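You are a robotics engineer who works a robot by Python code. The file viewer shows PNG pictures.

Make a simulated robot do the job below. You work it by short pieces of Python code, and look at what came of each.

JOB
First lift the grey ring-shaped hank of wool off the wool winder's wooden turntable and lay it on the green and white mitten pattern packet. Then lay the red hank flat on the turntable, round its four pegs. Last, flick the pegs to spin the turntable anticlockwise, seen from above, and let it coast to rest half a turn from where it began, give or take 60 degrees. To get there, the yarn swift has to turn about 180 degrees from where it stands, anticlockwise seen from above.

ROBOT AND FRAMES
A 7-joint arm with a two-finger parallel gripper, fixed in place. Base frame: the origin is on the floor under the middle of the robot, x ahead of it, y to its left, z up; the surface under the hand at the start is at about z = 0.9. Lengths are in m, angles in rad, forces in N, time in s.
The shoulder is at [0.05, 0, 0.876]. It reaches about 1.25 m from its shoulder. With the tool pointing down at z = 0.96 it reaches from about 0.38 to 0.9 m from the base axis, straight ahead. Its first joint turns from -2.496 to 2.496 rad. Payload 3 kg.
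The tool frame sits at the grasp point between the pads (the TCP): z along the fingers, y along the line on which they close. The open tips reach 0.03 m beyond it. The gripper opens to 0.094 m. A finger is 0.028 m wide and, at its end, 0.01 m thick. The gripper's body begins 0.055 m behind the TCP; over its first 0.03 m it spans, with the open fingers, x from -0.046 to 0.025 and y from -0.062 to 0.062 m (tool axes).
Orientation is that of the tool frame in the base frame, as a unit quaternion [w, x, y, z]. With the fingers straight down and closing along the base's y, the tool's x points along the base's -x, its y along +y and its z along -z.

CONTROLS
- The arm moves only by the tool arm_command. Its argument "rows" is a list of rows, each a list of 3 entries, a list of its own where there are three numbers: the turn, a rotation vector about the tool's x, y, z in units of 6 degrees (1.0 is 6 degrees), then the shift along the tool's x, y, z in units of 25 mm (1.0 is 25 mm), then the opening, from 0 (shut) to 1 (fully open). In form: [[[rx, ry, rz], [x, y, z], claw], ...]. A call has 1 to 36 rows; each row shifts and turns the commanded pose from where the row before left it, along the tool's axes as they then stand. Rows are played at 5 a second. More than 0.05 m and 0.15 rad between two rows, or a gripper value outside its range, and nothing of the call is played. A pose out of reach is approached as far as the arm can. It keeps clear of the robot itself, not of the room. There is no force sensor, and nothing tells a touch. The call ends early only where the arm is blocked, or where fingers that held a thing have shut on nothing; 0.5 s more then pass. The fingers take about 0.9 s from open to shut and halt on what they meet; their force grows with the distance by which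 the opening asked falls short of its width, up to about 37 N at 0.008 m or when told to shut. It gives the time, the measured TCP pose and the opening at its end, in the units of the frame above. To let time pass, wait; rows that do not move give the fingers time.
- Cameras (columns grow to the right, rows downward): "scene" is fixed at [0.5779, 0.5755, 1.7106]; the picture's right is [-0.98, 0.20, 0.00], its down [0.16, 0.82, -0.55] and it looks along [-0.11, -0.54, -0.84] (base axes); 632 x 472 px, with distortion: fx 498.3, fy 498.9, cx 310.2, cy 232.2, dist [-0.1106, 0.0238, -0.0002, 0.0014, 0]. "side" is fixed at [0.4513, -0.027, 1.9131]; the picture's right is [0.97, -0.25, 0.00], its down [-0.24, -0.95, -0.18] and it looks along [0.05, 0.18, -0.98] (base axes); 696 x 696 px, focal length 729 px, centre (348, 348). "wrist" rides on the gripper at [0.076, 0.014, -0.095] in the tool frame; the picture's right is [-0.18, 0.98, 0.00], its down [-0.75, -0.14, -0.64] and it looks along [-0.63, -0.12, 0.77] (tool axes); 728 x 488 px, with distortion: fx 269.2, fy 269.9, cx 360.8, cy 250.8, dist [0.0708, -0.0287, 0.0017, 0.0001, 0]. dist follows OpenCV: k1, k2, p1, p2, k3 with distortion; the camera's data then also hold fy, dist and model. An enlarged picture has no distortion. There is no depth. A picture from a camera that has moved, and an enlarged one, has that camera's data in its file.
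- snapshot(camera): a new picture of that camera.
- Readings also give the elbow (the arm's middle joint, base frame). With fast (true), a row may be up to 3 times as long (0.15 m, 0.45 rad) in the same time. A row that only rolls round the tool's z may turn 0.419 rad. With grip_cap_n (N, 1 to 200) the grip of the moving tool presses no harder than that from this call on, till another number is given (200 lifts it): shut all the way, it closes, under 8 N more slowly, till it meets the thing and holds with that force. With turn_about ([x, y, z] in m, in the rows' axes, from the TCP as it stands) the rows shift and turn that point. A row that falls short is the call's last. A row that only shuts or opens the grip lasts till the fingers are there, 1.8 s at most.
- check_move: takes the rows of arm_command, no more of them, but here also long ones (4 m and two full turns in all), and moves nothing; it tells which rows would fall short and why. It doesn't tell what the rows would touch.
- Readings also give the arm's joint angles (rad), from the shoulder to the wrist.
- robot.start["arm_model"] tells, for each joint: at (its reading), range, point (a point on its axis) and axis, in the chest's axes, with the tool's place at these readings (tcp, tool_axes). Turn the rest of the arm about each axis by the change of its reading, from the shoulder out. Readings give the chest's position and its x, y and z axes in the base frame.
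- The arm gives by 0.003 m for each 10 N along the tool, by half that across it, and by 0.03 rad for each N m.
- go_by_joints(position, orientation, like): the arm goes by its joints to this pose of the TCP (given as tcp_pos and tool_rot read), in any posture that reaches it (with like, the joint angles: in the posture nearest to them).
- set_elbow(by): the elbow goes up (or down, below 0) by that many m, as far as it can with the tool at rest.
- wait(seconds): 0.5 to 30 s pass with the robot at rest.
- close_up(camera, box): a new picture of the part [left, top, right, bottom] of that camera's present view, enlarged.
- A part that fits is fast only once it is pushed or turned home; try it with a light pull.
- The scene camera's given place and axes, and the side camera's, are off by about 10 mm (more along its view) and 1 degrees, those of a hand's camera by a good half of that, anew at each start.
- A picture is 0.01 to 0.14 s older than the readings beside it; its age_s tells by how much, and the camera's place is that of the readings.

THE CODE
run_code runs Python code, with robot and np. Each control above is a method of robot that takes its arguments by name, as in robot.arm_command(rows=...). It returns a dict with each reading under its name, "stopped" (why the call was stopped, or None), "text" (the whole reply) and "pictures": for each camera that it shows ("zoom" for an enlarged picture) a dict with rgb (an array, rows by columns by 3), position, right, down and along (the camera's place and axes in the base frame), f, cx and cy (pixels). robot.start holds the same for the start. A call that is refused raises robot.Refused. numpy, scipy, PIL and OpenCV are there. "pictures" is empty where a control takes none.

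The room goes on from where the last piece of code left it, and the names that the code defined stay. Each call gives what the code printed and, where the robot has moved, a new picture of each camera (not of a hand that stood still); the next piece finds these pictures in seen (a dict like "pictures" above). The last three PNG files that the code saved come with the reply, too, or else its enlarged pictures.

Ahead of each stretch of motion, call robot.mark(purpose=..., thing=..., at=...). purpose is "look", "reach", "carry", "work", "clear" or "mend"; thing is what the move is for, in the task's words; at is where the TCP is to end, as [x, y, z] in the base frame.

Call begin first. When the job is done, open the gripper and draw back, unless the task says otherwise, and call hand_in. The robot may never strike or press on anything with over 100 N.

Request:
begin()

```text
The code runs in /workdir/runs/start0.
time_s: 0.0
tcp_pos: [0.47, -0.3089, 1.2537]
tool_rot: [0.0, 0.0, 1.0, 0.0]
width: 0.0941
joint angles: [0.627, 0.08, 0.003, 0.29, -0.007, 0.579, -0.63]
elbow: [0.2582, -0.1526, 1.5257]
chest position: [-0.0003, -0.0004, 0.9615]
chest axes: [[1.0, 0.0004, -0.0001], [-0.0004, 1.0, 0.0], [0.0001, 0.0, 1.0]]
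at 0 s; pictures: scene, wrist, side
```

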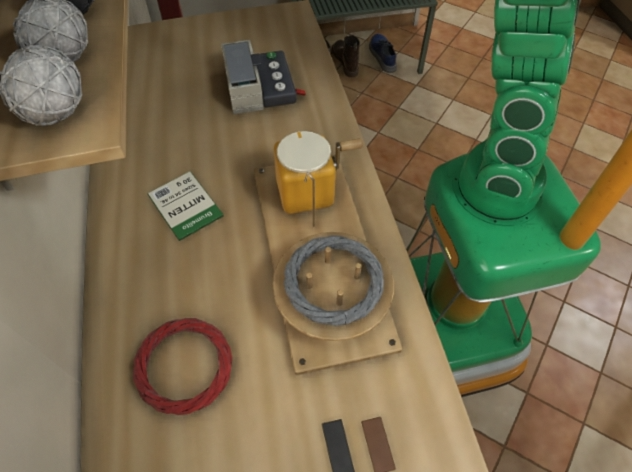

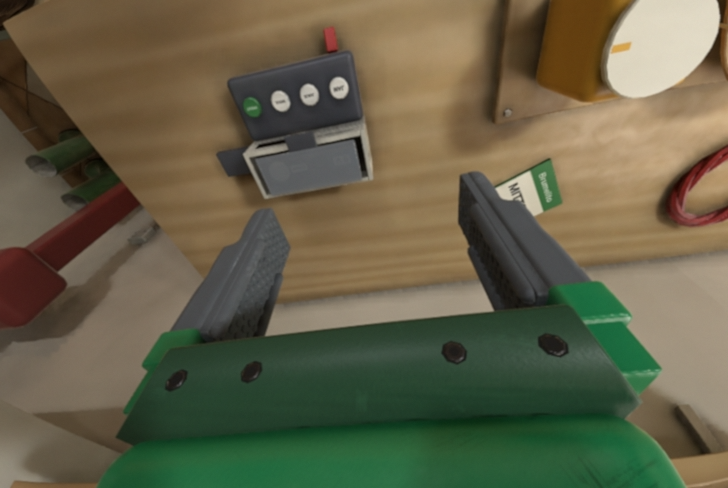

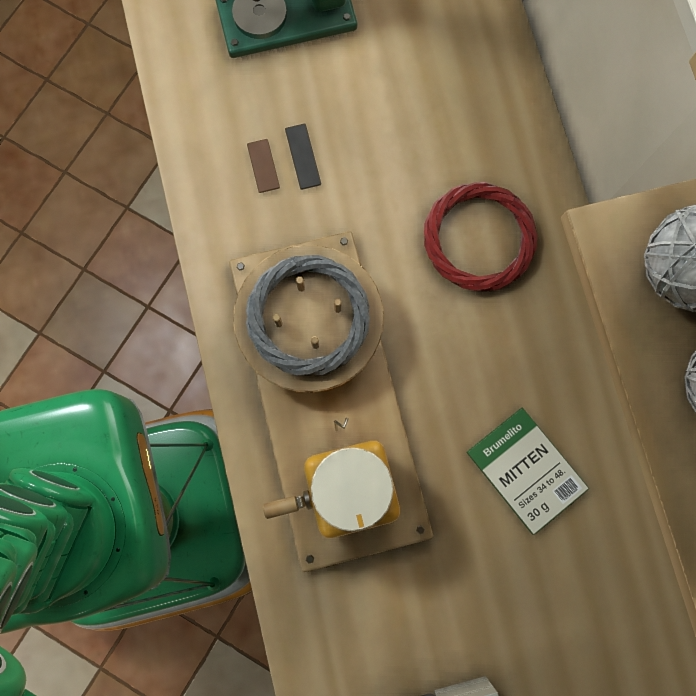

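```python
import numpy as np, cv2
from PIL import Image
print(robot.start.keys())
for k,v in robot.start.items():
    if k!='pictures': print(k, v)
for c,p in robot.start['pictures'].items():
    print(c,{k:v for k,v in p.items() if k!='rgb'})
z1=robot.close_up(camera='side',box=[215,225,405,415])
z2=robot.close_up(camera='scene',box=[255,210,415,360])
for i,z in enumerate([z1,z2]):
    p=z['pictures']['zoom']; print({k:v for k,v in p.items() if k!='rgb'},p['rgb'].shape)
    Image.fromarray(p['rgb']).save(f'z{i}.png')
```

```text
dict_keys(['stopped', 'text', 'time_s', 'tcp_pos', 'tool_rot', 'width', 'joint angles', 'elbow', 'chest position', 'chest axes', 'pictures', 'arm_model'])
stopped None
text time_s: 0.0
tcp_pos: [0.47, -0.3089, 1.2537]
tool_rot: [0.0, 0.0, 1.0, 0.0]
width: 0.0941
joint angles: [0.627, 0.08, 0.003, 0.29, -0.007, 0.579, -0.63]
elbow: [0.2582, -0.1526, 1.5257]
chest position: [-0.0003, -0.0004, 0.9615]
chest axes: [[1.0, 0.0004, -0.0001], [-0.0004, 1.0, 0.0], [0.0001, 0.0, 1.0]]
time_s 0.0
tcp_pos [0.47, -0.3089, 1.2537]
tool_rot [0.0, 0.0, 1.0, 0.0]
width 0.0941
joint angles [0.627, 0.08, 0.003, 0.29, -0.007, 0.579, -0.63]
elbow [0.2582, -0.1526, 1.5257]
chest position [-0.0003, -0.0004, 0.9615]
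chest axes [[1.0, 0.0004, -0.0001], [-0.0004, 1.0, 0.0], [0.0001, 0.0, 1.0]]
arm_model {'at': [0.62692, 0.08116, 0.00314, 0.2899, -0.00628, 0.57945, -0.62989], 'range': [[-2.46091, 2.46091], [-0.41888, 0.64577], [-0.62832, 0.62832], [-0.29671, 0.64577], [-2.86234, 2.86234], [-0.68068, 0.68068], [-3.00197, 3.00197]], 'point': [[0.05, 0.0, -0.0848], [0.066, -0.0116, 0.1625], [0.0978, -0.035, 0.3213], [0.2544, -0.1507, 0.563], [0.3196, -0.1982, 0.5766], [0.4715, -0.3088, 0.4869], [0.4715, -0.3088, 0.4269]], 'axis': [[0.0001, 0.0, -1.0], [1.76, 2.4295, 0.0001], [1.5719, -1.1388, -0.4819], [2.3517, 3.2356, 0.0249], [0.797, -0.5805, 0.1668], [1.7663, 2.4249, 0.0], [0.0001, -0.0001, -1.0]], 'slides': [False, False, False, False, False, False, False], 'tcp': [0.4715, -0.3088, 0.2919], 'tool_axes': [[-1.0, -0.0003, -0.0001], [-0.0003, 1.0, -0.0001], [0.0001, -0.0001, -1.0]]}
scene {'position': array([0.5779, 0.5755, 1.7106]), 'right': array([-0.9805,  0.1966,  0.    ]), 'down': array([ 0.1647,  0.8215, -0.5458]), 'along': array([-0.1073, -0.5352, -0.8379]), 'f': 498.3, 'cx': 310.2, 'cy': 232.2, 'fy': 498.9, 'dist': array([-0.1106,  0.0238, -0.0002,  0.0014,  0.    ]), 'model': 'radial', 'age_s': 0.099}
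wrist {'position': array([ 0.3941, -0.2961,  1.3471]), 'right': array([ 1.851e-01,  9.827e-01, -5.000e-04]), 'down': array([ 0.7537, -0.1416,  0.6418]), 'along': array([ 0.6306, -0.1193, -0.7668]), 'f': 269.2, 'cx': 360.8, 'cy': 250.8, 'fy': 269.9, 'dist': array([ 0.0708, -0.0287,  0.0017,  0.0001,  0.    ]), 'model': 'radial', 'age_s': 0.016}
side {'position': array([ 0.4513, -0.027 ,  1.9131]), 'right': array([ 0.9687, -0.2483,  0.    ]), 'down': array([-0.2442, -0.9525, -0.1819]), 'along': array([ 0.0452,  0.1762, -0.9833]), 'f': 729.4, 'cx': 348.0, 'cy': 348.0, 'age_s': 0.073}
{'position': array([ 0.4513, -0.027 ,  1.9131]), 'right': array([ 0.9687, -0.2483,  0.    ]), 'down': array([-0.2442, -0.9525, -0.1819]), 'along': array([ 0.0452,  0.1762, -0.9833]), 'f': 2671.8, 'cx': 487.2, 'cy': 450.6, 'age_s': 0.073} (696, 696, 3)
{'position': array([0.5779, 0.5755, 1.7106]), 'right': array([-0.9805,  0.1966,  0.    ]), 'down': array([ 0.1647,  0.8215, -0.5458]), 'along': array([-0.1073, -0.5352, -0.8379]), 'f': 1554.1, 'cx': 237.7, 'cy': 69.4, 'age_s': 0.099} (472, 632, 3)
at 0 s; pictures: z0.png, z1.png
```

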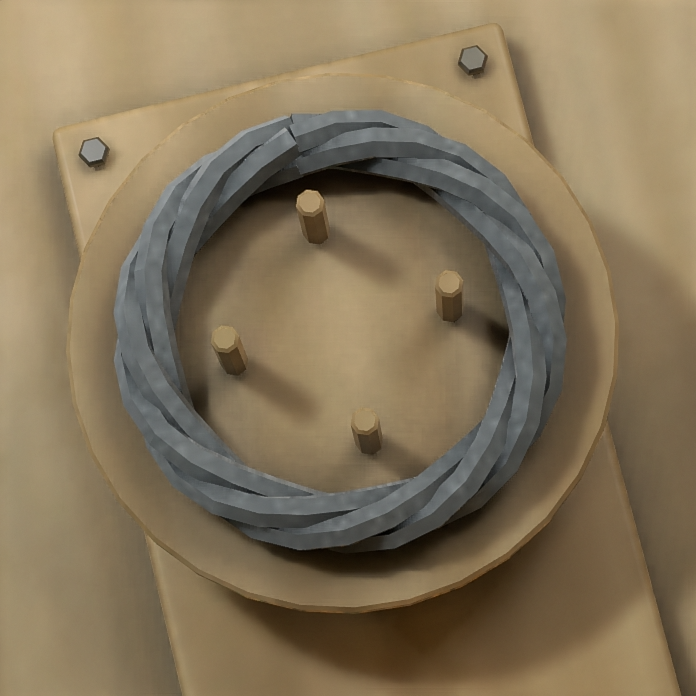

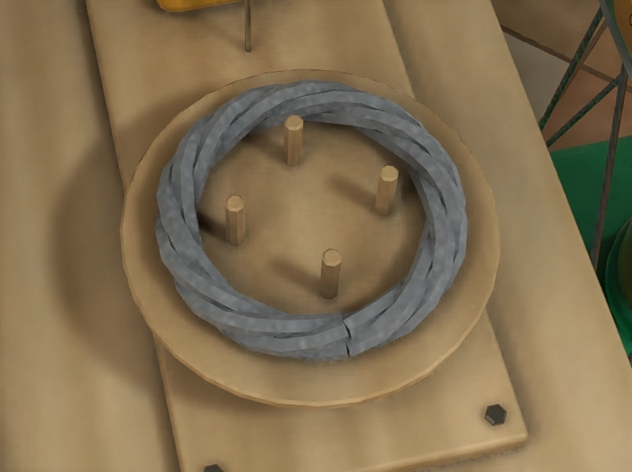

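```python
Z={}
def zoom(name,cam,box,save=True):
    p=robot.close_up(camera=cam,box=box)['pictures']['zoom']
    Z[name]=p
    if save: Image.fromarray(p['rgb']).save(f'{name}.png')
    return p
Z['s_tt']=z1['pictures']['zoom'];Z['c_tt']=z2['pictures']['zoom']
zoom('s_red','side',[405,160,555,310]);zoom('c_red','scene',[110,305,260,425]);zoom('c_win','scene',[235,115,395,255])
```

```text
at 0 s; pictures: s_red.png, c_red.png, c_win.png
```

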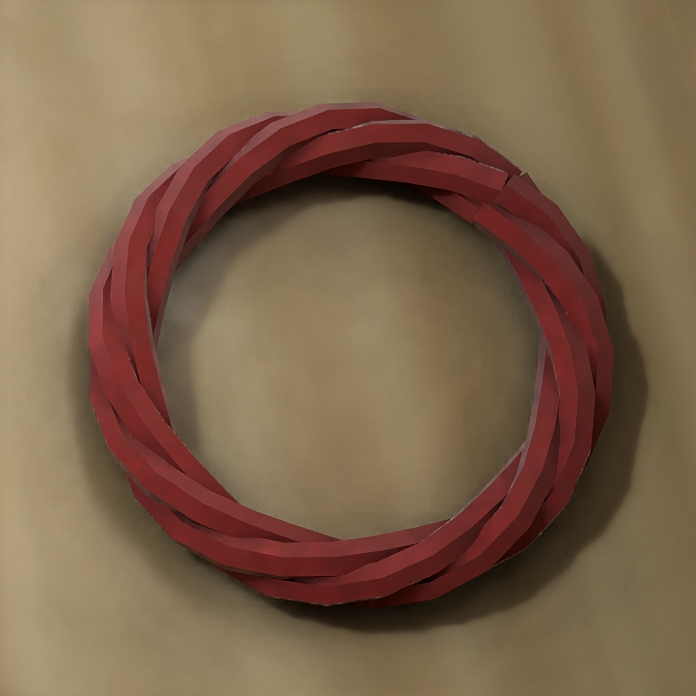

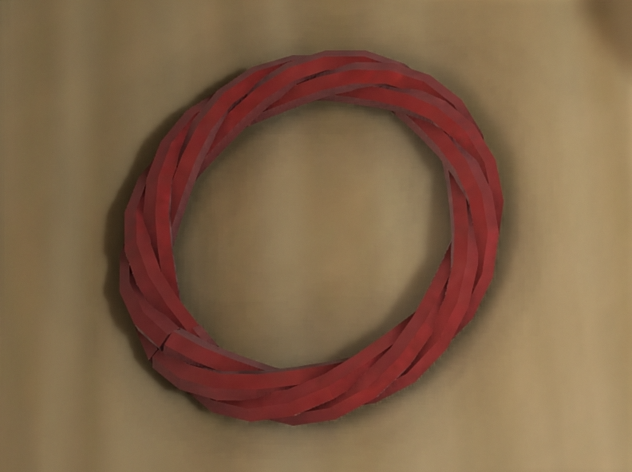

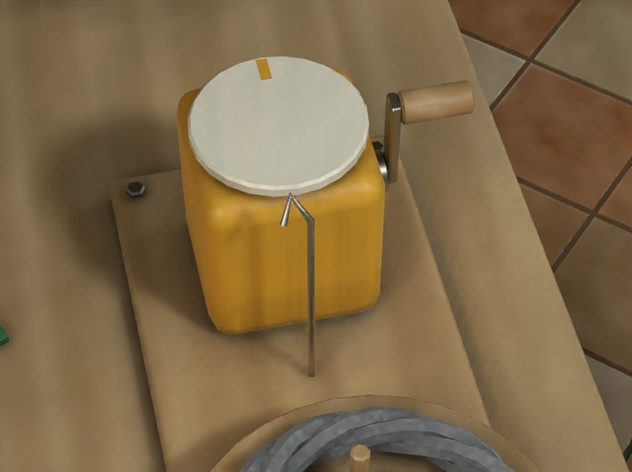

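```python
zoom('s_win','side',[250,395,450,595]);zoom('s_pk','side',[455,395,605,545]);zoom('c_pk','scene',[130,160,245,250])
```

```text
at 0 s; pictures: s_win.png, s_pk.png, c_pk.png
```

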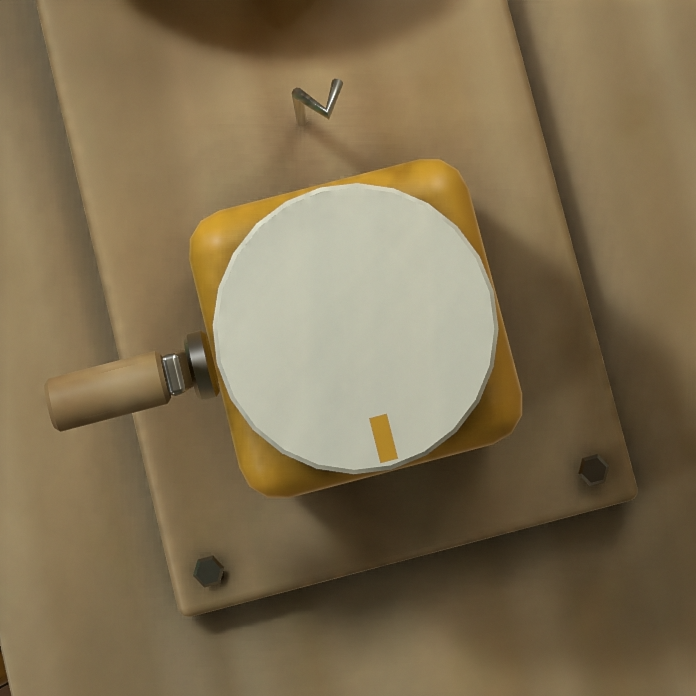

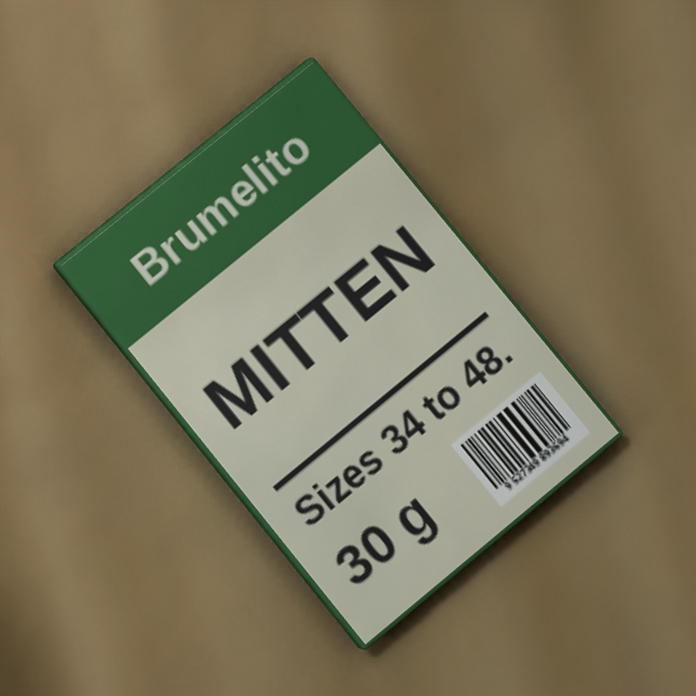

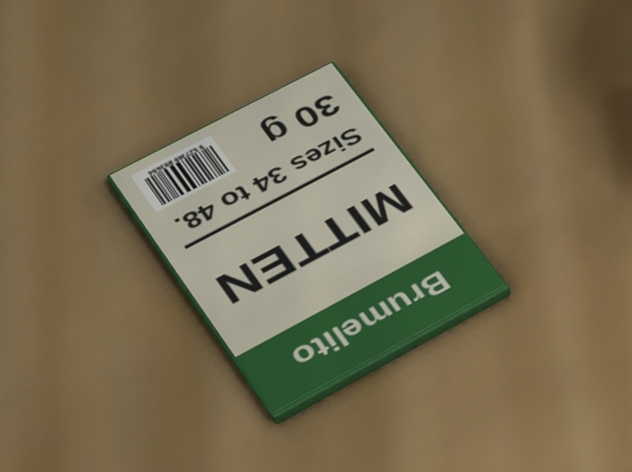

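```python
def ray(p,uv):
    u,v=uv
    fy=p.get('fy',p['f'])
    if 'dist' in p and p['dist'] is not None:
        K=np.array([[p['f'],0,p['cx']],[0,fy,p['cy']],[0,0,1]])
        x,y=cv2.undistortPointsIter(np.array([[[u,v]]],float),K,np.array(p['dist'],float),None,None,(3,100,1e-9))[0,0]
    else:
        x=(u-p['cx'])/p['f'];y=(v-p['cy'])/fy
    d=np.array(p['along'])+x*np.array(p['right'])+y*np.array(p['down'])
    return np.array(p['position'],float),d/np.linalg.norm(d)
def onz(p,uv,z):
    o,d=ray(p,uv);return o+d*(z-o[2])/d[2]
def tri(*obs):
    A=np.zeros((3,3));b=np.zeros(3);rs=[]
    for p,uv in obs:
        o,d=ray(p,uv);M=np.eye(3)-np.outer(d,d);A+=M;b+=M@o;rs.append((o,M))
    X=np.linalg.solve(A,b)
    return X,[float(np.linalg.norm(M@(X-o))) for o,M in rs]
def proj(p,X):
    d=np.array(X)-p['position'];x=d@p['right']/(d@p['along']);y=d@p['down']/(d@p['along'])
    if 'dist' in p and p['dist'] is not None:
        k1,k2,p1,p2,k3=p['dist'];r2=x*x+y*y;s=1+k1*r2+k2*r2*r2+k3*r2**3
        x,y=x*s+2*p1*x*y+p2*(r2+2*x*x),y*s+p1*(r2+2*y*y)+2*p2*x*y
    return np.array([p['cx']+p['f']*x,p['cy']+p.get('fy',p['f'])*y])
np.set_printoptions(precision=4,suppress=True)
pairs={
'pegN_top':(('s_tt',(310,202)),('c_tt',(331,257))),
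'pegE_top':(('s_tt',(449,282)),('c_tt',(235,203))),
'pegS_top':(('s_tt',(364,419)),('c_tt',(293,122))),
'pegW_top':(('s_tt',(225,337)),('c_tt',(389,173))),
'pegN_bot':(('s_tt',(316,232)),('c_tt',(329,291))),
'pegE_bot':(('s_tt',(450,310)),('c_tt',(236,238))),
'pegS_bot':(('s_tt',(369,442)),('c_tt',(293,159))),
'pegW_bot':(('s_tt',(234,363)),('c_tt',(384,208))),
'boltNW':(('s_tt',(93,151)),('c_tt',(496,412))),
'boltSE':(('s_win',(593,468)),('c_win',(135,187))),
'mark':(('s_win',(383,438)),('c_win',(263.5,69))),
'wire_base':(('s_win',(301,122)),('c_win',(311,375))),
'wire_knee':(('s_win',(297,92)),('c_win',(311,221))),
'wire_top':(('s_win',(327,114)),('c_win',(291,195))),
'wire_end':(('s_win',(338,82)),('c_win',(284,224))),
'crank_end':(('s_win',(53,405)),('c_win',(470,97))),
'pk1':(('s_pk',(381,144)),('c_pk',(235,357))),
'pk2':(('s_pk',(128,349)),('c_pk',(463,235))),
'pk3':(('s_pk',(365,643)),('c_pk',(332,63))),
'pk4':(('s_pk',(617,433)),('c_pk',(111,176))),
'red_seam':(('s_red',(508,178)),('c_red',(160,348))),
}
for k,o in pairs.items():
    X,r=tri(*[(Z[n],uv) for n,uv in o]);print(k,X,np.round(r,4))
zoom('w_win','wrist',[470,0,728,230])
zoom('w_scale','wrist',[200,10,400,210])
zoom('c_scale','scene',[210,30,320,120])
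```

```text
pegN_top [0.4583 0.2397 0.9939] [0.0036 0.0036]
pegE_top [0.4997 0.1993 0.9931] [0.0042 0.0042]
pegS_top [0.4591 0.1582 0.9949] [0.0047 0.0047]
pegW_top [0.4176 0.1989 0.9956] [0.0035 0.0035]
pegN_bot [0.4576 0.2399 0.9532] [0.0033 0.0033]
pegE_bot [0.4992 0.199  0.9522] [0.004 0.004]
pegS_bot [0.4584 0.1578 0.954 ] [0.0041 0.0041]
pegW_bot [0.4169 0.1984 0.9555] [0.0035 0.0035]
boltNW [0.3797 0.3064 0.9071] [0.002 0.002]
boltSE [ 0.5379 -0.1121  0.9034] [0.0075 0.0075]
mark [ 0.4611 -0.0744  1.0305] [0.007 0.007]
wire_base [0.4593 0.0456 0.8996] [0.0056 0.0056]
wire_knee [0.4601 0.0455 1.0417] [0.0056 0.0056]
wire_top [0.4683 0.0349 1.0518] [0.0058 0.0058]
wire_end [0.4744 0.0453 1.0425] [0.0054 0.0054]
crank_end [ 0.3534 -0.0361  1.0261] [0.0057 0.0057]
pk1 [ 0.7369 -0.0174  0.8809] [0.0072 0.0072]
pk2 [ 0.6448 -0.0576  0.8823] [0.0073 0.0073]
pk3 [ 0.6895 -0.1576  0.8816] [0.008 0.008]
pk4 [ 0.7818 -0.118   0.8783] [0.0081 0.0081]
red_seam [0.7994 0.3131 0.8919] [0.0062 0.0062]
at 0 s; pictures: w_win.png, w_scale.png, c_scale.png
```

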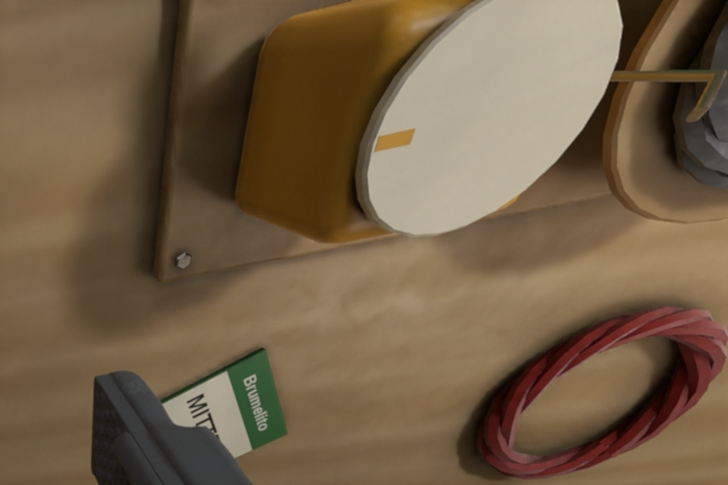

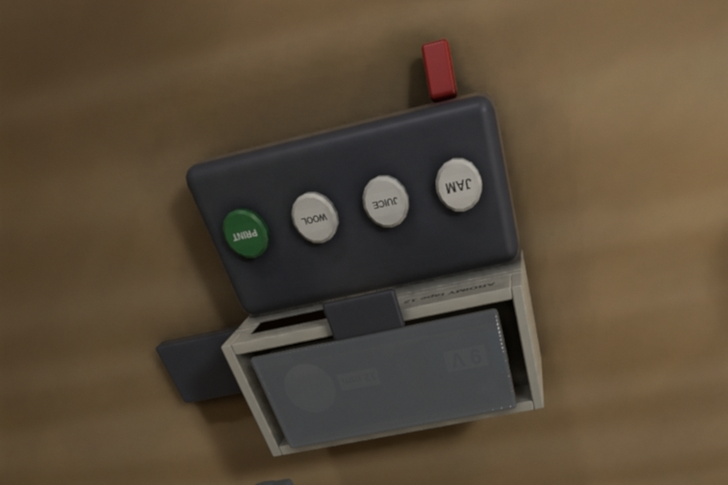

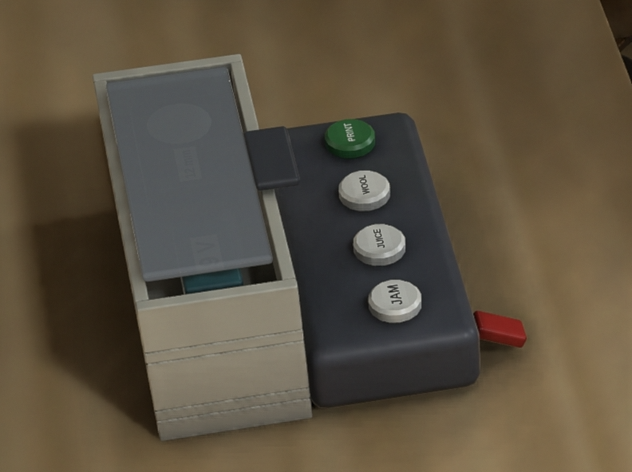

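```python
zoom('s_shelf','side',[540,170,660,290]);zoom('c_shelf','scene',[0,90,160,210]); zoom('s_slab','side',[225,100,345,220])
zoom('c_slab','scene',[300,382,420,472],False)
S0=robot.start['pictures']
print(tri((S0['side'],(563,212)),(S0['scene'],(125,150))))
```

```text
(array([0.7047, 0.1573, 1.2907]), [0.006231486704496047, 0.006231486704496097])
at 0 s; pictures: s_shelf.png, c_shelf.png, s_slab.png
```

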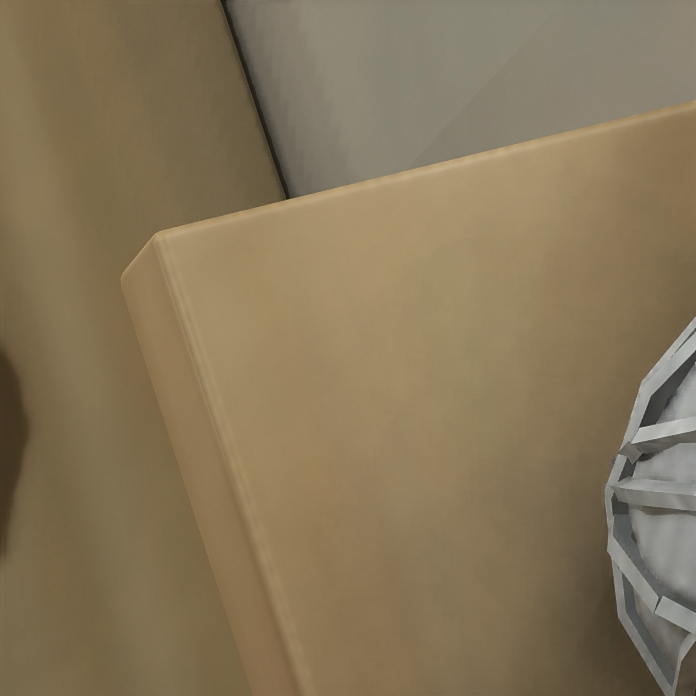

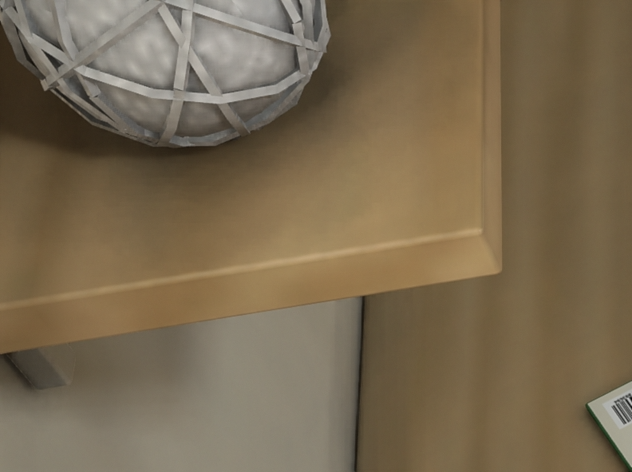

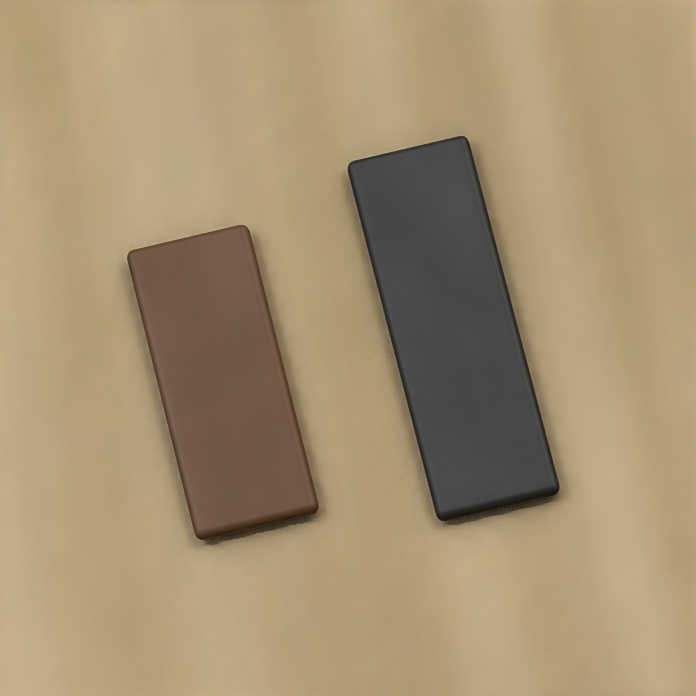

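```python
Image.fromarray(Z['c_slab']['rgb']).save('c_slab.png')
zoom('w_pk','wrist',[470,140,590,220])
zoom('c_board','scene',[280,300,410,398])
```

```text
at 0 s; pictures: c_slab.png, w_pk.png, c_board.png
```

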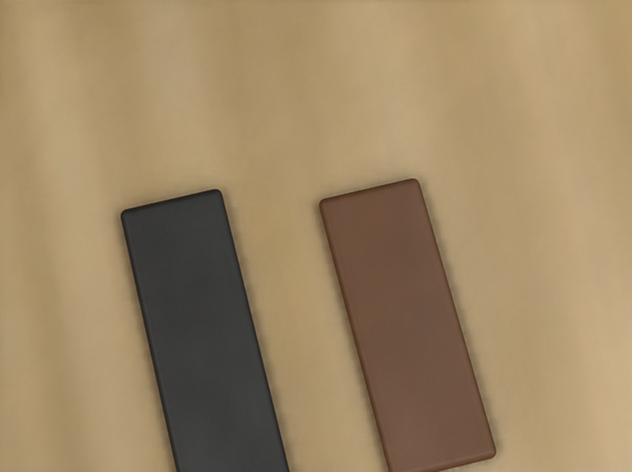

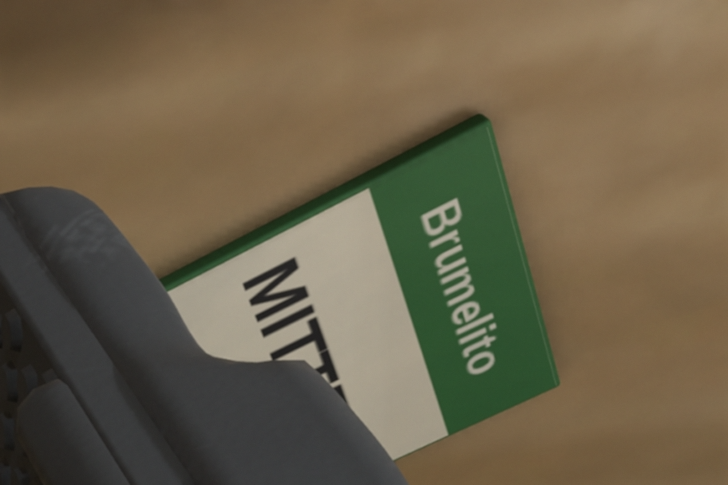

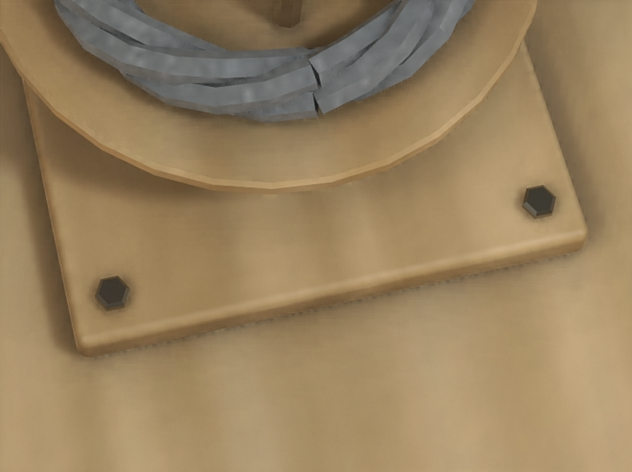

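```python
from scipy.optimize import least_squares
from scipy.spatial.transform import Rotation as Rot
obs={k:list(v) for k,v in pairs.items()}
obs['boltNE']=[('s_tt',(472.5,59)),('c_board',(112,290))]
obs['boltNW']=[('s_tt',(93,151)),('c_board',(539.5,199.5))]
obs['boltSE'].append(('w_win',(184,260)))
obs['mark'].append(('w_win',(395,140)))
obs['wire_end'].append(('w_win',(692,117)))
obs['pk1'].append(('w_pk',(448,434)))
obs['pk2'].append(('w_pk',(369,189)))
obs['shelf_top']=[('s_shelf',(160,236)),('c_shelf',(482,233))]
obs['shelf_bot']=[('s_shelf',(122,278)),('c_shelf',(500,271))]
obs['bJam']=[('w_scale',(459,186)),('c_scale',(395,297))]
obs['bJuice']=[('w_scale',(386,202)),('c_scale',(379,241))]
obs['bWool']=[('w_scale',(314,218)),('c_scale',(364,186))]
obs['bPrint']=[('w_scale',(244,234)),('c_scale',(350,134))]
obs['slab1']=[('s_slab',(196,539)),('c_slab',(418,179))]
obs['slab2']=[('s_slab',(318,511)),('c_slab',(320,200))]
obs['slab3']=[('s_slab',(439,520)),('c_slab',(220,190))]
obs['slab4']=[('s_slab',(559,492)),('c_slab',(121,211))]
del obs['crank_end']
levels=[['pk1','pk2','pk3','pk4'],['boltNE','boltNW','boltSE'],['pegN_top','pegE_top','pegS_top','pegW_top'],['pegN_bot','pegE_bot','pegS_bot','pegW_bot'],['bJam','bJuice','bWool','bPrint']]
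verts=[('wire_base','wire_knee')]+[(f'peg{k}_top',f'peg{k}_bot') for k in 'NESW']
CI={'s':0,'c':1,'w':2}
def corr(p,e):
    M=np.stack([p['right'],p['down'],p['along']],1)
    U,_,Vt=np.linalg.svd(M);M=U@Vt
    M2=M@Rot.from_rotvec(e[3:6]).as_matrix()
    q=dict(p);q['position']=np.array(p['position'])+M@e[:3];q['right'],q['down'],q['along']=M2.T
    return q
known={}
extra=[]
def BA():
    global E,P,cov,names
    names=list(obs)
    X0=np.array([known[k][0] if k in known else tri(*[(Z[n],uv) for n,uv in obs[k]])[0] for k in names])
    sig=np.array([[.007,.007,.012,.012,.012,.012]]*2+[[.004,.004,.005,.007,.007,.007]])
    def res(x):
        e=x[:18].reshape(3,6);X=dict(zip(names,x[18:].reshape(-1,3)))
        r=list((e/sig).ravel());C={}
        for k in names:
            for n,uv in obs[k]:
                if n not in C:C[n]=corr(Z[n],e[CI[n[0]]])
                s=max(1.2,Z[n]['f']*(0.0015 if n[0]=='w' else 0.0005))
                r+=list((proj(C[n],X[k])-uv)/s)
            if k in known: r+=list((X[k]-known[k][0])/known[k][1])
        for L in levels:
            zs=np.array([X[k][2] for k in L]);r+=list((zs-zs.mean())/0.0003)
        for a,b in verts:r+=list((X[a][:2]-X[b][:2])/0.0004)
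        for f in extra: r+=list(f(X))
        return np.array(r)
    s=least_squares(res,np.r_[np.zeros(18),X0.ravel()],loss='soft_l1',x_scale=0.01)
    E=s.x[:18].reshape(3,6);P=dict(zip(names,s.x[18:].reshape(-1,3)))
    cov=np.linalg.inv(s.jac.T@s.jac);sd=np.sqrt(np.diag(cov))
    print('cost',s.cost,len(s.fun));print(E)
    for i,k in enumerate(names):
        print(k,P[k],sd[18+3*i:21+3*i],[tuple(np.round(proj(corr(Z[n],E[CI[n[0]]]),P[k])-uv,1).tolist()) for n,uv in obs[k]])
def C(n): return corr(Z[n],E[CI[n[0]]])
BA()
```

```text
cost 11.114225283209603 181
[[ 0.0014  0.004  -0.004   0.0072  0.0027 -0.0079]
 [ 0.0054  0.0073  0.0115  0.0155  0.0003  0.0129]
 [ 0.0003  0.0019 -0.0008 -0.0008 -0.003   0.0016]]
pegN_top [0.4583 0.2391 1.0054] [0.0046 0.0069 0.0073] [(0.1, 0.2), (0.8, -0.1)]
pegE_top [0.499  0.199  1.0054] [0.0046 0.0065 0.0073] [(-0.2, 0.4), (-0.0, -0.3)]
pegS_top [0.4587 0.1582 1.0054] [0.0044 0.0061 0.0073] [(0.5, 0.6), (1.0, -0.1)]
pegW_top [0.4181 0.1985 1.0054] [0.0045 0.0065 0.0073] [(-0.4, 0.6), (-0.0, -0.3)]
pegN_bot [0.4582 0.2391 0.9668] [0.0046 0.0069 0.0077] [(0.2, -0.2), (-0.3, 0.1)]
pegE_bot [0.4989 0.1988 0.9668] [0.0046 0.0065 0.0077] [(-0.2, -0.7), (-0.4, 0.0)]
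pegS_bot [0.4586 0.1581 0.9668] [0.0045 0.0061 0.0077] [(-0.3, -0.6), (-0.6, 0.2)]
pegW_bot [0.4179 0.1983 0.9669] [0.0045 0.0065 0.0077] [(0.2, -0.4), (-0.2, 0.7)]
boltNW [0.3821 0.3046 0.9206] [0.0049 0.0077 0.0083] [(0.3, -0.2), (0.2, -0.1)]
boltSE [ 0.5359 -0.1085  0.9205] [0.0045 0.0045 0.0083] [(0.1, 0.9), (0.6, 0.3), (2.1, 1.1)]
mark [ 0.4599 -0.0724  1.0403] [0.0041 0.0044 0.0069] [(0.3, -0.3), (0.4, -0.3), (-0.2, -0.2)]
wire_base [0.4593 0.0468 0.9144] [0.0043 0.0051 0.0084] [(0.3, 0.4), (0.3, -0.1)]
wire_knee [0.4593 0.0466 1.05  ] [0.0042 0.0051 0.0069] [(-0.1, -0.4), (-0.1, 0.1)]
wire_top [0.4672 0.036  1.0599] [0.0042 0.005  0.0068] [(-0.1, 0.0), (-0.1, 0.0)]
wire_end [0.4735 0.0463 1.0508] [0.0042 0.0051 0.0068] [(-0.4, 0.3), (-0.9, 0.2), (0.1, -0.0)]
pk1 [ 0.73   -0.0137  0.9051] [0.0061 0.005  0.0085] [(-0.9, -0.3), (-0.3, 0.1), (-1.5, 0.4)]
pk2 [ 0.6405 -0.0534  0.905 ] [0.0053 0.0047 0.0085] [(0.4, -1.2), (-0.0, -1.0), (-0.3, -1.1)]
pk3 [ 0.6838 -0.1514  0.9051] [0.0056 0.0046 0.0085] [(-0.4, 0.5), (-0.3, 0.5)]
pk4 [ 0.7731 -0.1117  0.9051] [0.0065 0.0048 0.0085] [(-0.2, -0.3), (-0.2, -0.4)]
red_seam [0.7899 0.3094 0.9201] [0.0071 0.008  0.0084] [(1.7, -0.3), (1.1, 0.1)]
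boltNE [0.5338 0.3053 0.9206] [0.0051 0.0077 0.0083] [(0.1, 0.6), (0.1, 0.4)]
shelf_top [0.7033 0.1568 1.2997] [0.0057 0.0061 0.0051] [(-1.1, 0.3), (-0.7, -0.1)]
shelf_bot [0.7028 0.1567 1.2826] [0.0057 0.0061 0.0052] [(1.5, -0.3), (1.0, 0.1)]
bJam [ 0.4563 -0.3374  0.9399] [0.0044 0.0047 0.0086] [(0.1, -0.4), (-0.5, -0.1)]
bJuice [ 0.4565 -0.3776  0.9399] [0.0045 0.0051 0.0086] [(0.0, 0.1), (0.1, -0.0)]
bWool [ 0.4566 -0.4183  0.9399] [0.0046 0.0055 0.0086] [(-0.2, 0.3), (0.3, 0.3)]
bPrint [ 0.4567 -0.4588  0.9399] [0.0047 0.006  0.0086] [(0.0, 0.0), (0.0, -0.1)]
slab1 [0.4312 0.4139 0.9029] [0.0052 0.009  0.0086] [(0.2, 0.0), (0.1, -0.0)]
slab2 [0.4628 0.4137 0.9035] [0.0053 0.009  0.0086] [(-0.7, -0.0), (-0.3, 0.0)]
slab3 [0.4922 0.4042 0.9028] [0.0053 0.0089 0.0086] [(-0.5, 0.0), (-0.2, 0.0)]
slab4 [0.5236 0.404  0.9034] [0.0054 0.0089 0.0086] [(-0.4, 0.0), (-0.2, 0.0)]
at 0 s; pictures: none, as the robot has not moved
```

```python
def mask_ring(rgb,kind):
    a=rgb.astype(float);R,G,B=a[...,0],a[...,1],a[...,2]
    if kind=='red': m=(R>1.6*G)&(B>0.8*G)&(R>35)
    else: m=(B>0.92*R)&(G>0.92*R)&(G<1.35*R)&(R>25)
    m=cv2.morphologyEx(m.astype(np.uint8),cv2.MORPH_CLOSE,np.ones((9,9),np.uint8))
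    n,l,st,_=cv2.connectedComponentsWithStats(m);i=1+np.argmax(st[1:,4])
    return (l==i).astype(np.uint8)
def circ(Q):
    A=np.c_[2*Q[:,:2],np.ones(len(Q))];s=np.linalg.lstsq(A,(Q[:,:2]**2).sum(1),rcond=None)[0]
    r=np.sqrt(s[2]+s[0]**2+s[1]**2);return s[:2],round(r,4),round(np.std(np.linalg.norm(Q[:,:2]-s[:2],axis=1)),4)
def ringfit(n,kind,z):
    m=mask_ring(Z[n]['rgb'],kind);cs,h=cv2.findContours(m,cv2.RETR_CCOMP,cv2.CHAIN_APPROX_NONE)
    cs=sorted(cs,key=lambda c:-cv2.contourArea(c))[:2];p=C(n)
    return [circ(np.array([onz(p,uv,z) for uv in c[::5,0]])) for c in cs]
for n,k,z in [('s_tt','grey',.979),('c_tt','grey',.979),('s_red','red',.912),('c_red','red',.912)]: print(n,ringfit(n,k,z))
pk=np.array([onz(C('s_pk'),uv,.905) for uv in [(313,57),(55,265),(364,649),(622,434)]]);print(pk,pk.mean(0),np.linalg.norm(pk-np.roll(pk,1,0),axis=1))
print('disc',circ(np.array([onz(C('s_tt'),uv,.967) for uv in [(68,345),(340,73),(617,330),(345,607),(146,530),(533,148)]])))
def Ryaw(deg): return Rot.from_euler('z',deg,degrees=True)*Rot.from_quat([0,1,0,0])
def q2R(q): return Rot.from_quat([q[1],q[2],q[3],q[0]])
cmd={'p':np.array(robot.start['tcp_pos']),'R':q2R(robot.start['tool_rot']),'g':1.0}
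def rows_from(poses,start=None):
    s=start or cmd;p,R=s['p'],s['R'];rows=[]
    for (p2,R2,g) in poses:
        rows.append([((R.inv()*R2).as_rotvec()/np.radians(6)).tolist(),(R.inv().apply(np.array(p2)-p)/0.025).tolist(),float(np.clip(g,0,1))]);p,R=np.array(p2),R2
    return rows
plan=[([.411,.246,1.08],Ryaw(45),.6),([.411,.246,1.0],Ryaw(45),.6),([.411,.246,1.07],Ryaw(45),.6),([.60,.2,1.05],Ryaw(45),.6),([.653,-.018,.94],Ryaw(45),.6),([.653,-.018,.99],Ryaw(45),.6),([.688,.322,.99],Ryaw(45),.6),([.688,.322,.93],Ryaw(45),.6),([.411,.246,1.07],Ryaw(45),.6)]
print(robot.check_move(rows=rows_from(plan)))
```

```text
s_tt [(array([0.458 , 0.1996]), np.float64(0.081), np.float64(0.0011)), (array([0.4581, 0.2   ]), np.float64(0.0609), np.float64(0.0015))]
c_tt [(array([0.4578, 0.1984]), np.float64(0.0811), np.float64(0.0008)), (array([0.4574, 0.1992]), np.float64(0.0601), np.float64(0.0015))]
s_red [(array([0.7276, 0.2692]), np.float64(0.0811), np.float64(0.0012)), (array([0.7277, 0.2687]), np.float64(0.0602), np.float64(0.001))]
c_red [(array([0.7271, 0.2677]), np.float64(0.0817), np.float64(0.0007)), (array([0.7264, 0.2688]), np.float64(0.0593), np.float64(0.0008))]
[[ 0.718   0.016   0.905 ]
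 [ 0.6261 -0.0249  0.905 ]
 [ 0.6832 -0.1529  0.905 ]
 [ 0.7745 -0.1124  0.905 ]] [ 0.7004 -0.0685  0.905 ] [0.1404 0.1006 0.1402 0.0999]
disc (array([0.4585, 0.1987]), np.float64(0.1), np.float64(0.0002))
{'stopped': None, 'text': 'every row is in reach', 'every row is in reach': '', 'pictures': {}}
at 0 s; pictures: scene, wrist, side
```

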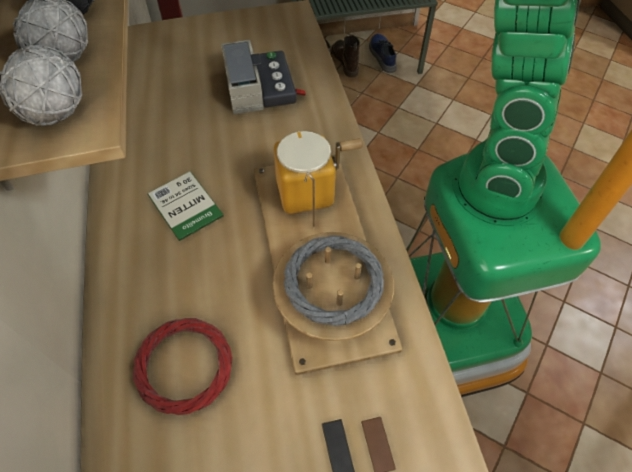

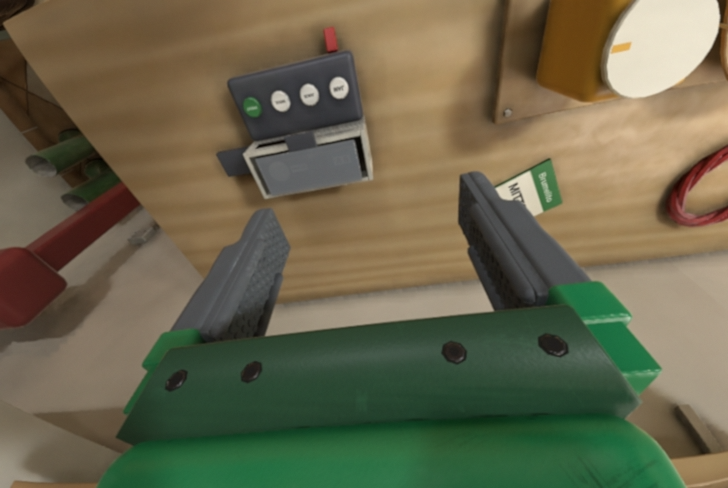

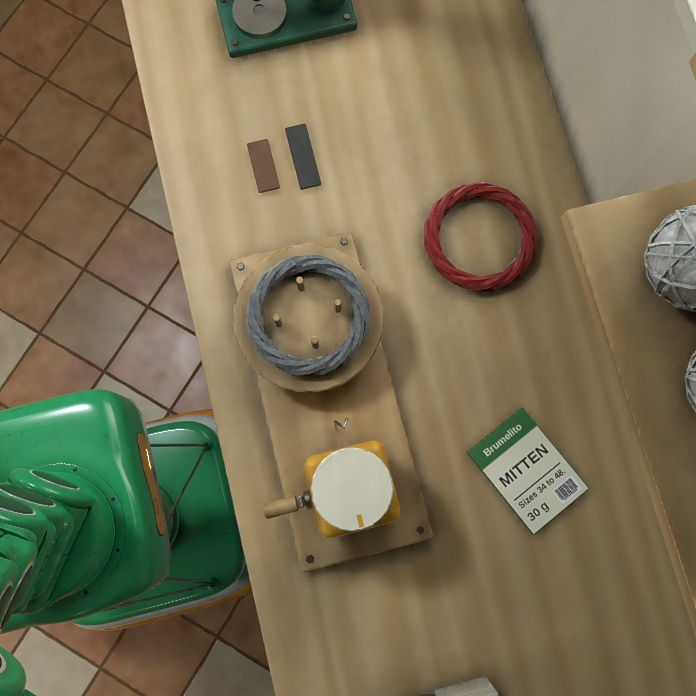

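```python
from scipy.spatial.transform import Slerp
def rounded(pts,r=0.04):
    pts=[np.array(p,float) for p in pts];out=[pts[0]]
    rs=r if hasattr(r,'__len__') else [r]*len(pts)
    for i in range(1,len(pts)-1):
        a,b,c=pts[i-1:i+2];la,lc=np.linalg.norm(a-b),np.linalg.norm(c-b)
        da=min(rs[i-1],la*(1 if i==1 else .5));dc=min(rs[i-1],lc*(1 if i==len(pts)-2 else .5))
        A=b+(a-b)/la*da;Cc=b+(c-b)/lc*dc
        for t in np.linspace(0,1,25):out.append((1-t)**2*A+2*t*(1-t)*b+t*t*Cc)
    out.append(pts[-1]);return np.array(out)
def path(pts,R1=None,g1=None,r=0.04,vmax=0.04,acc=0.012,rspan=(0,1),gspan=(0,1),start=None,dec=None):
    s0=start or cmd;dec=dec or acc
    Q=rounded([s0['p']]+list(pts),r);s=np.r_[0,np.cumsum(np.linalg.norm(np.diff(Q,axis=0),axis=1))];L=s[-1]
    ss=np.linspace(0,L,2001);sm=(ss[1:]+ss[:-1])/2
    v=np.minimum(vmax,np.minimum(np.sqrt(2*acc*sm),np.sqrt(2*dec*(L-sm))))
    t=np.r_[0,np.cumsum(np.diff(ss)/v)];n=int(np.ceil(t[-1]))
    si=np.interp(np.linspace(0,t[-1],n+1)[1:],t,ss)
    R1=s0['R'] if R1 is None else R1;g1=s0['g'] if g1 is None else g1
    sl=Slerp([0,1],Rot.concatenate([s0['R'],R1]))
    f=lambda u,sp:float(np.clip((u-sp[0])/(sp[1]-sp[0]),0,1))
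    return [(np.array([np.interp(x,s,Q[:,k]) for k in range(3)]),sl(f(x/L,rspan)),s0['g']+(g1-s0['g'])*f(x/L,gspan)) for x in si]
def endof(poses): return dict(p=np.array(poses[-1][0]),R=poses[-1][1],g=poses[-1][2])
def play(poses,**kw):
    global last
    last=robot.arm_command(rows=rows_from(poses),**kw)
    cmd.update(endof(poses))
    print(len(poses),'rows;',last['text'],'| stopped:',last['stopped'])
    print('err mm',np.round(1000*(np.array(last['tcp_pos'])-cmd['p']),1),'rot deg',np.round(np.degrees((q2R(last['tool_rot'])*cmd['R'].inv()).as_rotvec()),2))
    return last
u135=np.array([-1,1,0])/2**.5
tgt=np.array([.458,.1992,1.065])+.0705*u135
poses=path([tgt+[0,-.03,.07],tgt],Ryaw(45),.55,r=.07,vmax=.045,rspan=(0,.85),gspan=(.3,.8))
robot.mark(purpose='reach',thing='grey hank of wool',at=tgt.tolist())
play(poses);
```

```text
18 rows; time_s: 4.1
tcp_pos: [0.4101, 0.2518, 1.0633]
tool_rot: [-0.001, -0.381, 0.924, -0.002]
width: 0.053
joint angles: [-0.452, 0.019, -0.239, 0.496, 0.524, 0.382, -0.534]
elbow: [0.1936, 0.195, 1.4559]
joints allow a turn about the tool's z of: [0.873, -3.491]
chest position: [-0.0003, -0.0003, 0.9615]
chest axes: [[1.0, 0.0004, 0.0], [-0.0004, 1.0, -0.0001], [0.0, 0.0001, 1.0]] | stopped: None
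err mm [ 2.   2.7 -1.7] rot deg [-0.26  0.02 -0.18]
at 4 s; pictures: scene, wrist, side
```

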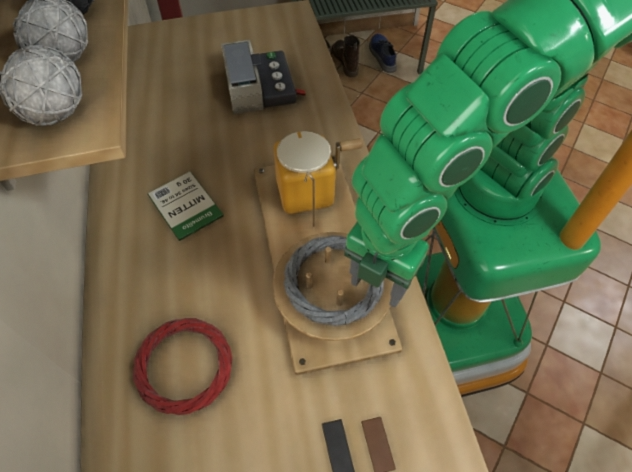

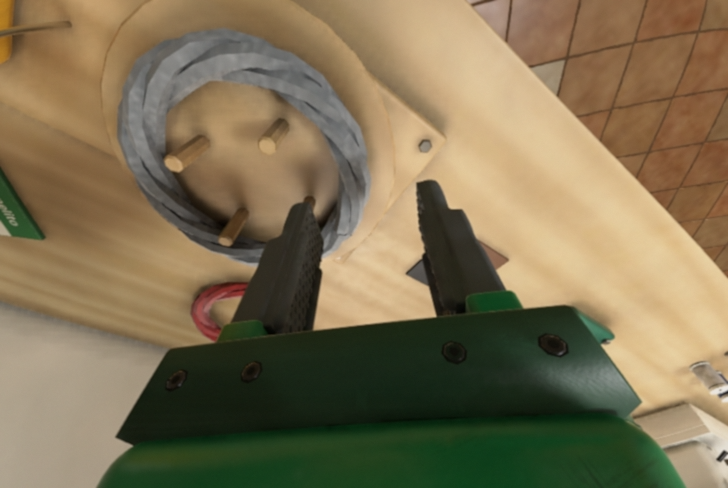

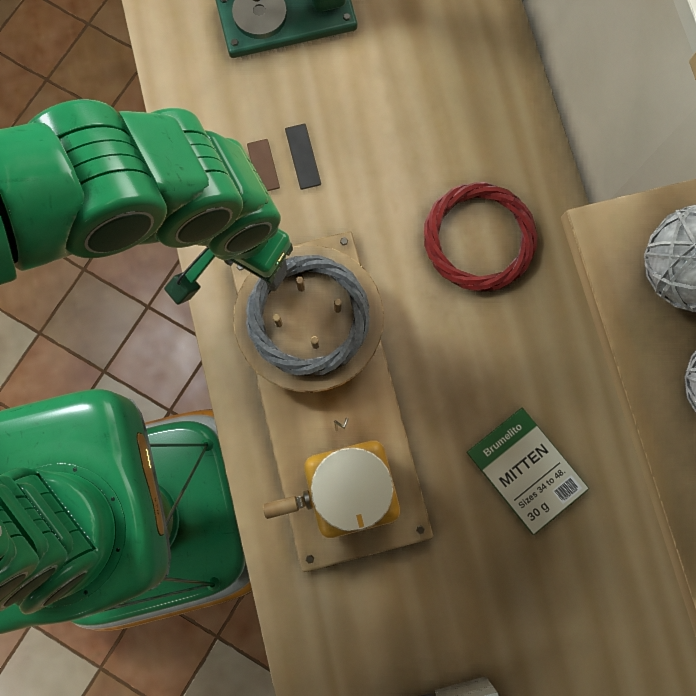

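```python
H1=dict(p=np.array(last['tcp_pos']),R=q2R(last['tool_rot']),w=last['width'])
zoom('w_h1','wrist',[150,100,390,261]);zoom('w_h1b','wrist',[290,110,470,231]);zoom('c_h1','scene',[330,245,420,312])
for p in (Z['w_h1'],seen['wrist'],last['pictures'].get('wrist',seen['wrist'])):
    print(p['position'],H1['R'].inv().apply(p['position']-H1['p']),H1['R'].inv().apply(p['along']))
R0=q2R(robot.start['tool_rot']);print(R0.inv().apply(S0['wrist']['position']-robot.start['tcp_pos']),R0.inv().apply(S0['wrist']['along']))
print(robot.snapshot(camera='side')['text'])
```

```text
[0.3463 0.2061 1.1587] [ 0.0778  0.0123 -0.0952] [-0.6323 -0.1164  0.7659]
[0.3463 0.2061 1.1587] [ 0.0778  0.0123 -0.0952] [-0.6323 -0.1164  0.7659]
[0.3463 0.2061 1.1587] [ 0.0778  0.0123 -0.0952] [-0.6323 -0.1164  0.7659]
[ 0.0759  0.0128 -0.0934] [-0.6306 -0.1193  0.7668]
taken
at 4 s; pictures: w_h1.png, w_h1b.png, c_h1.png
```

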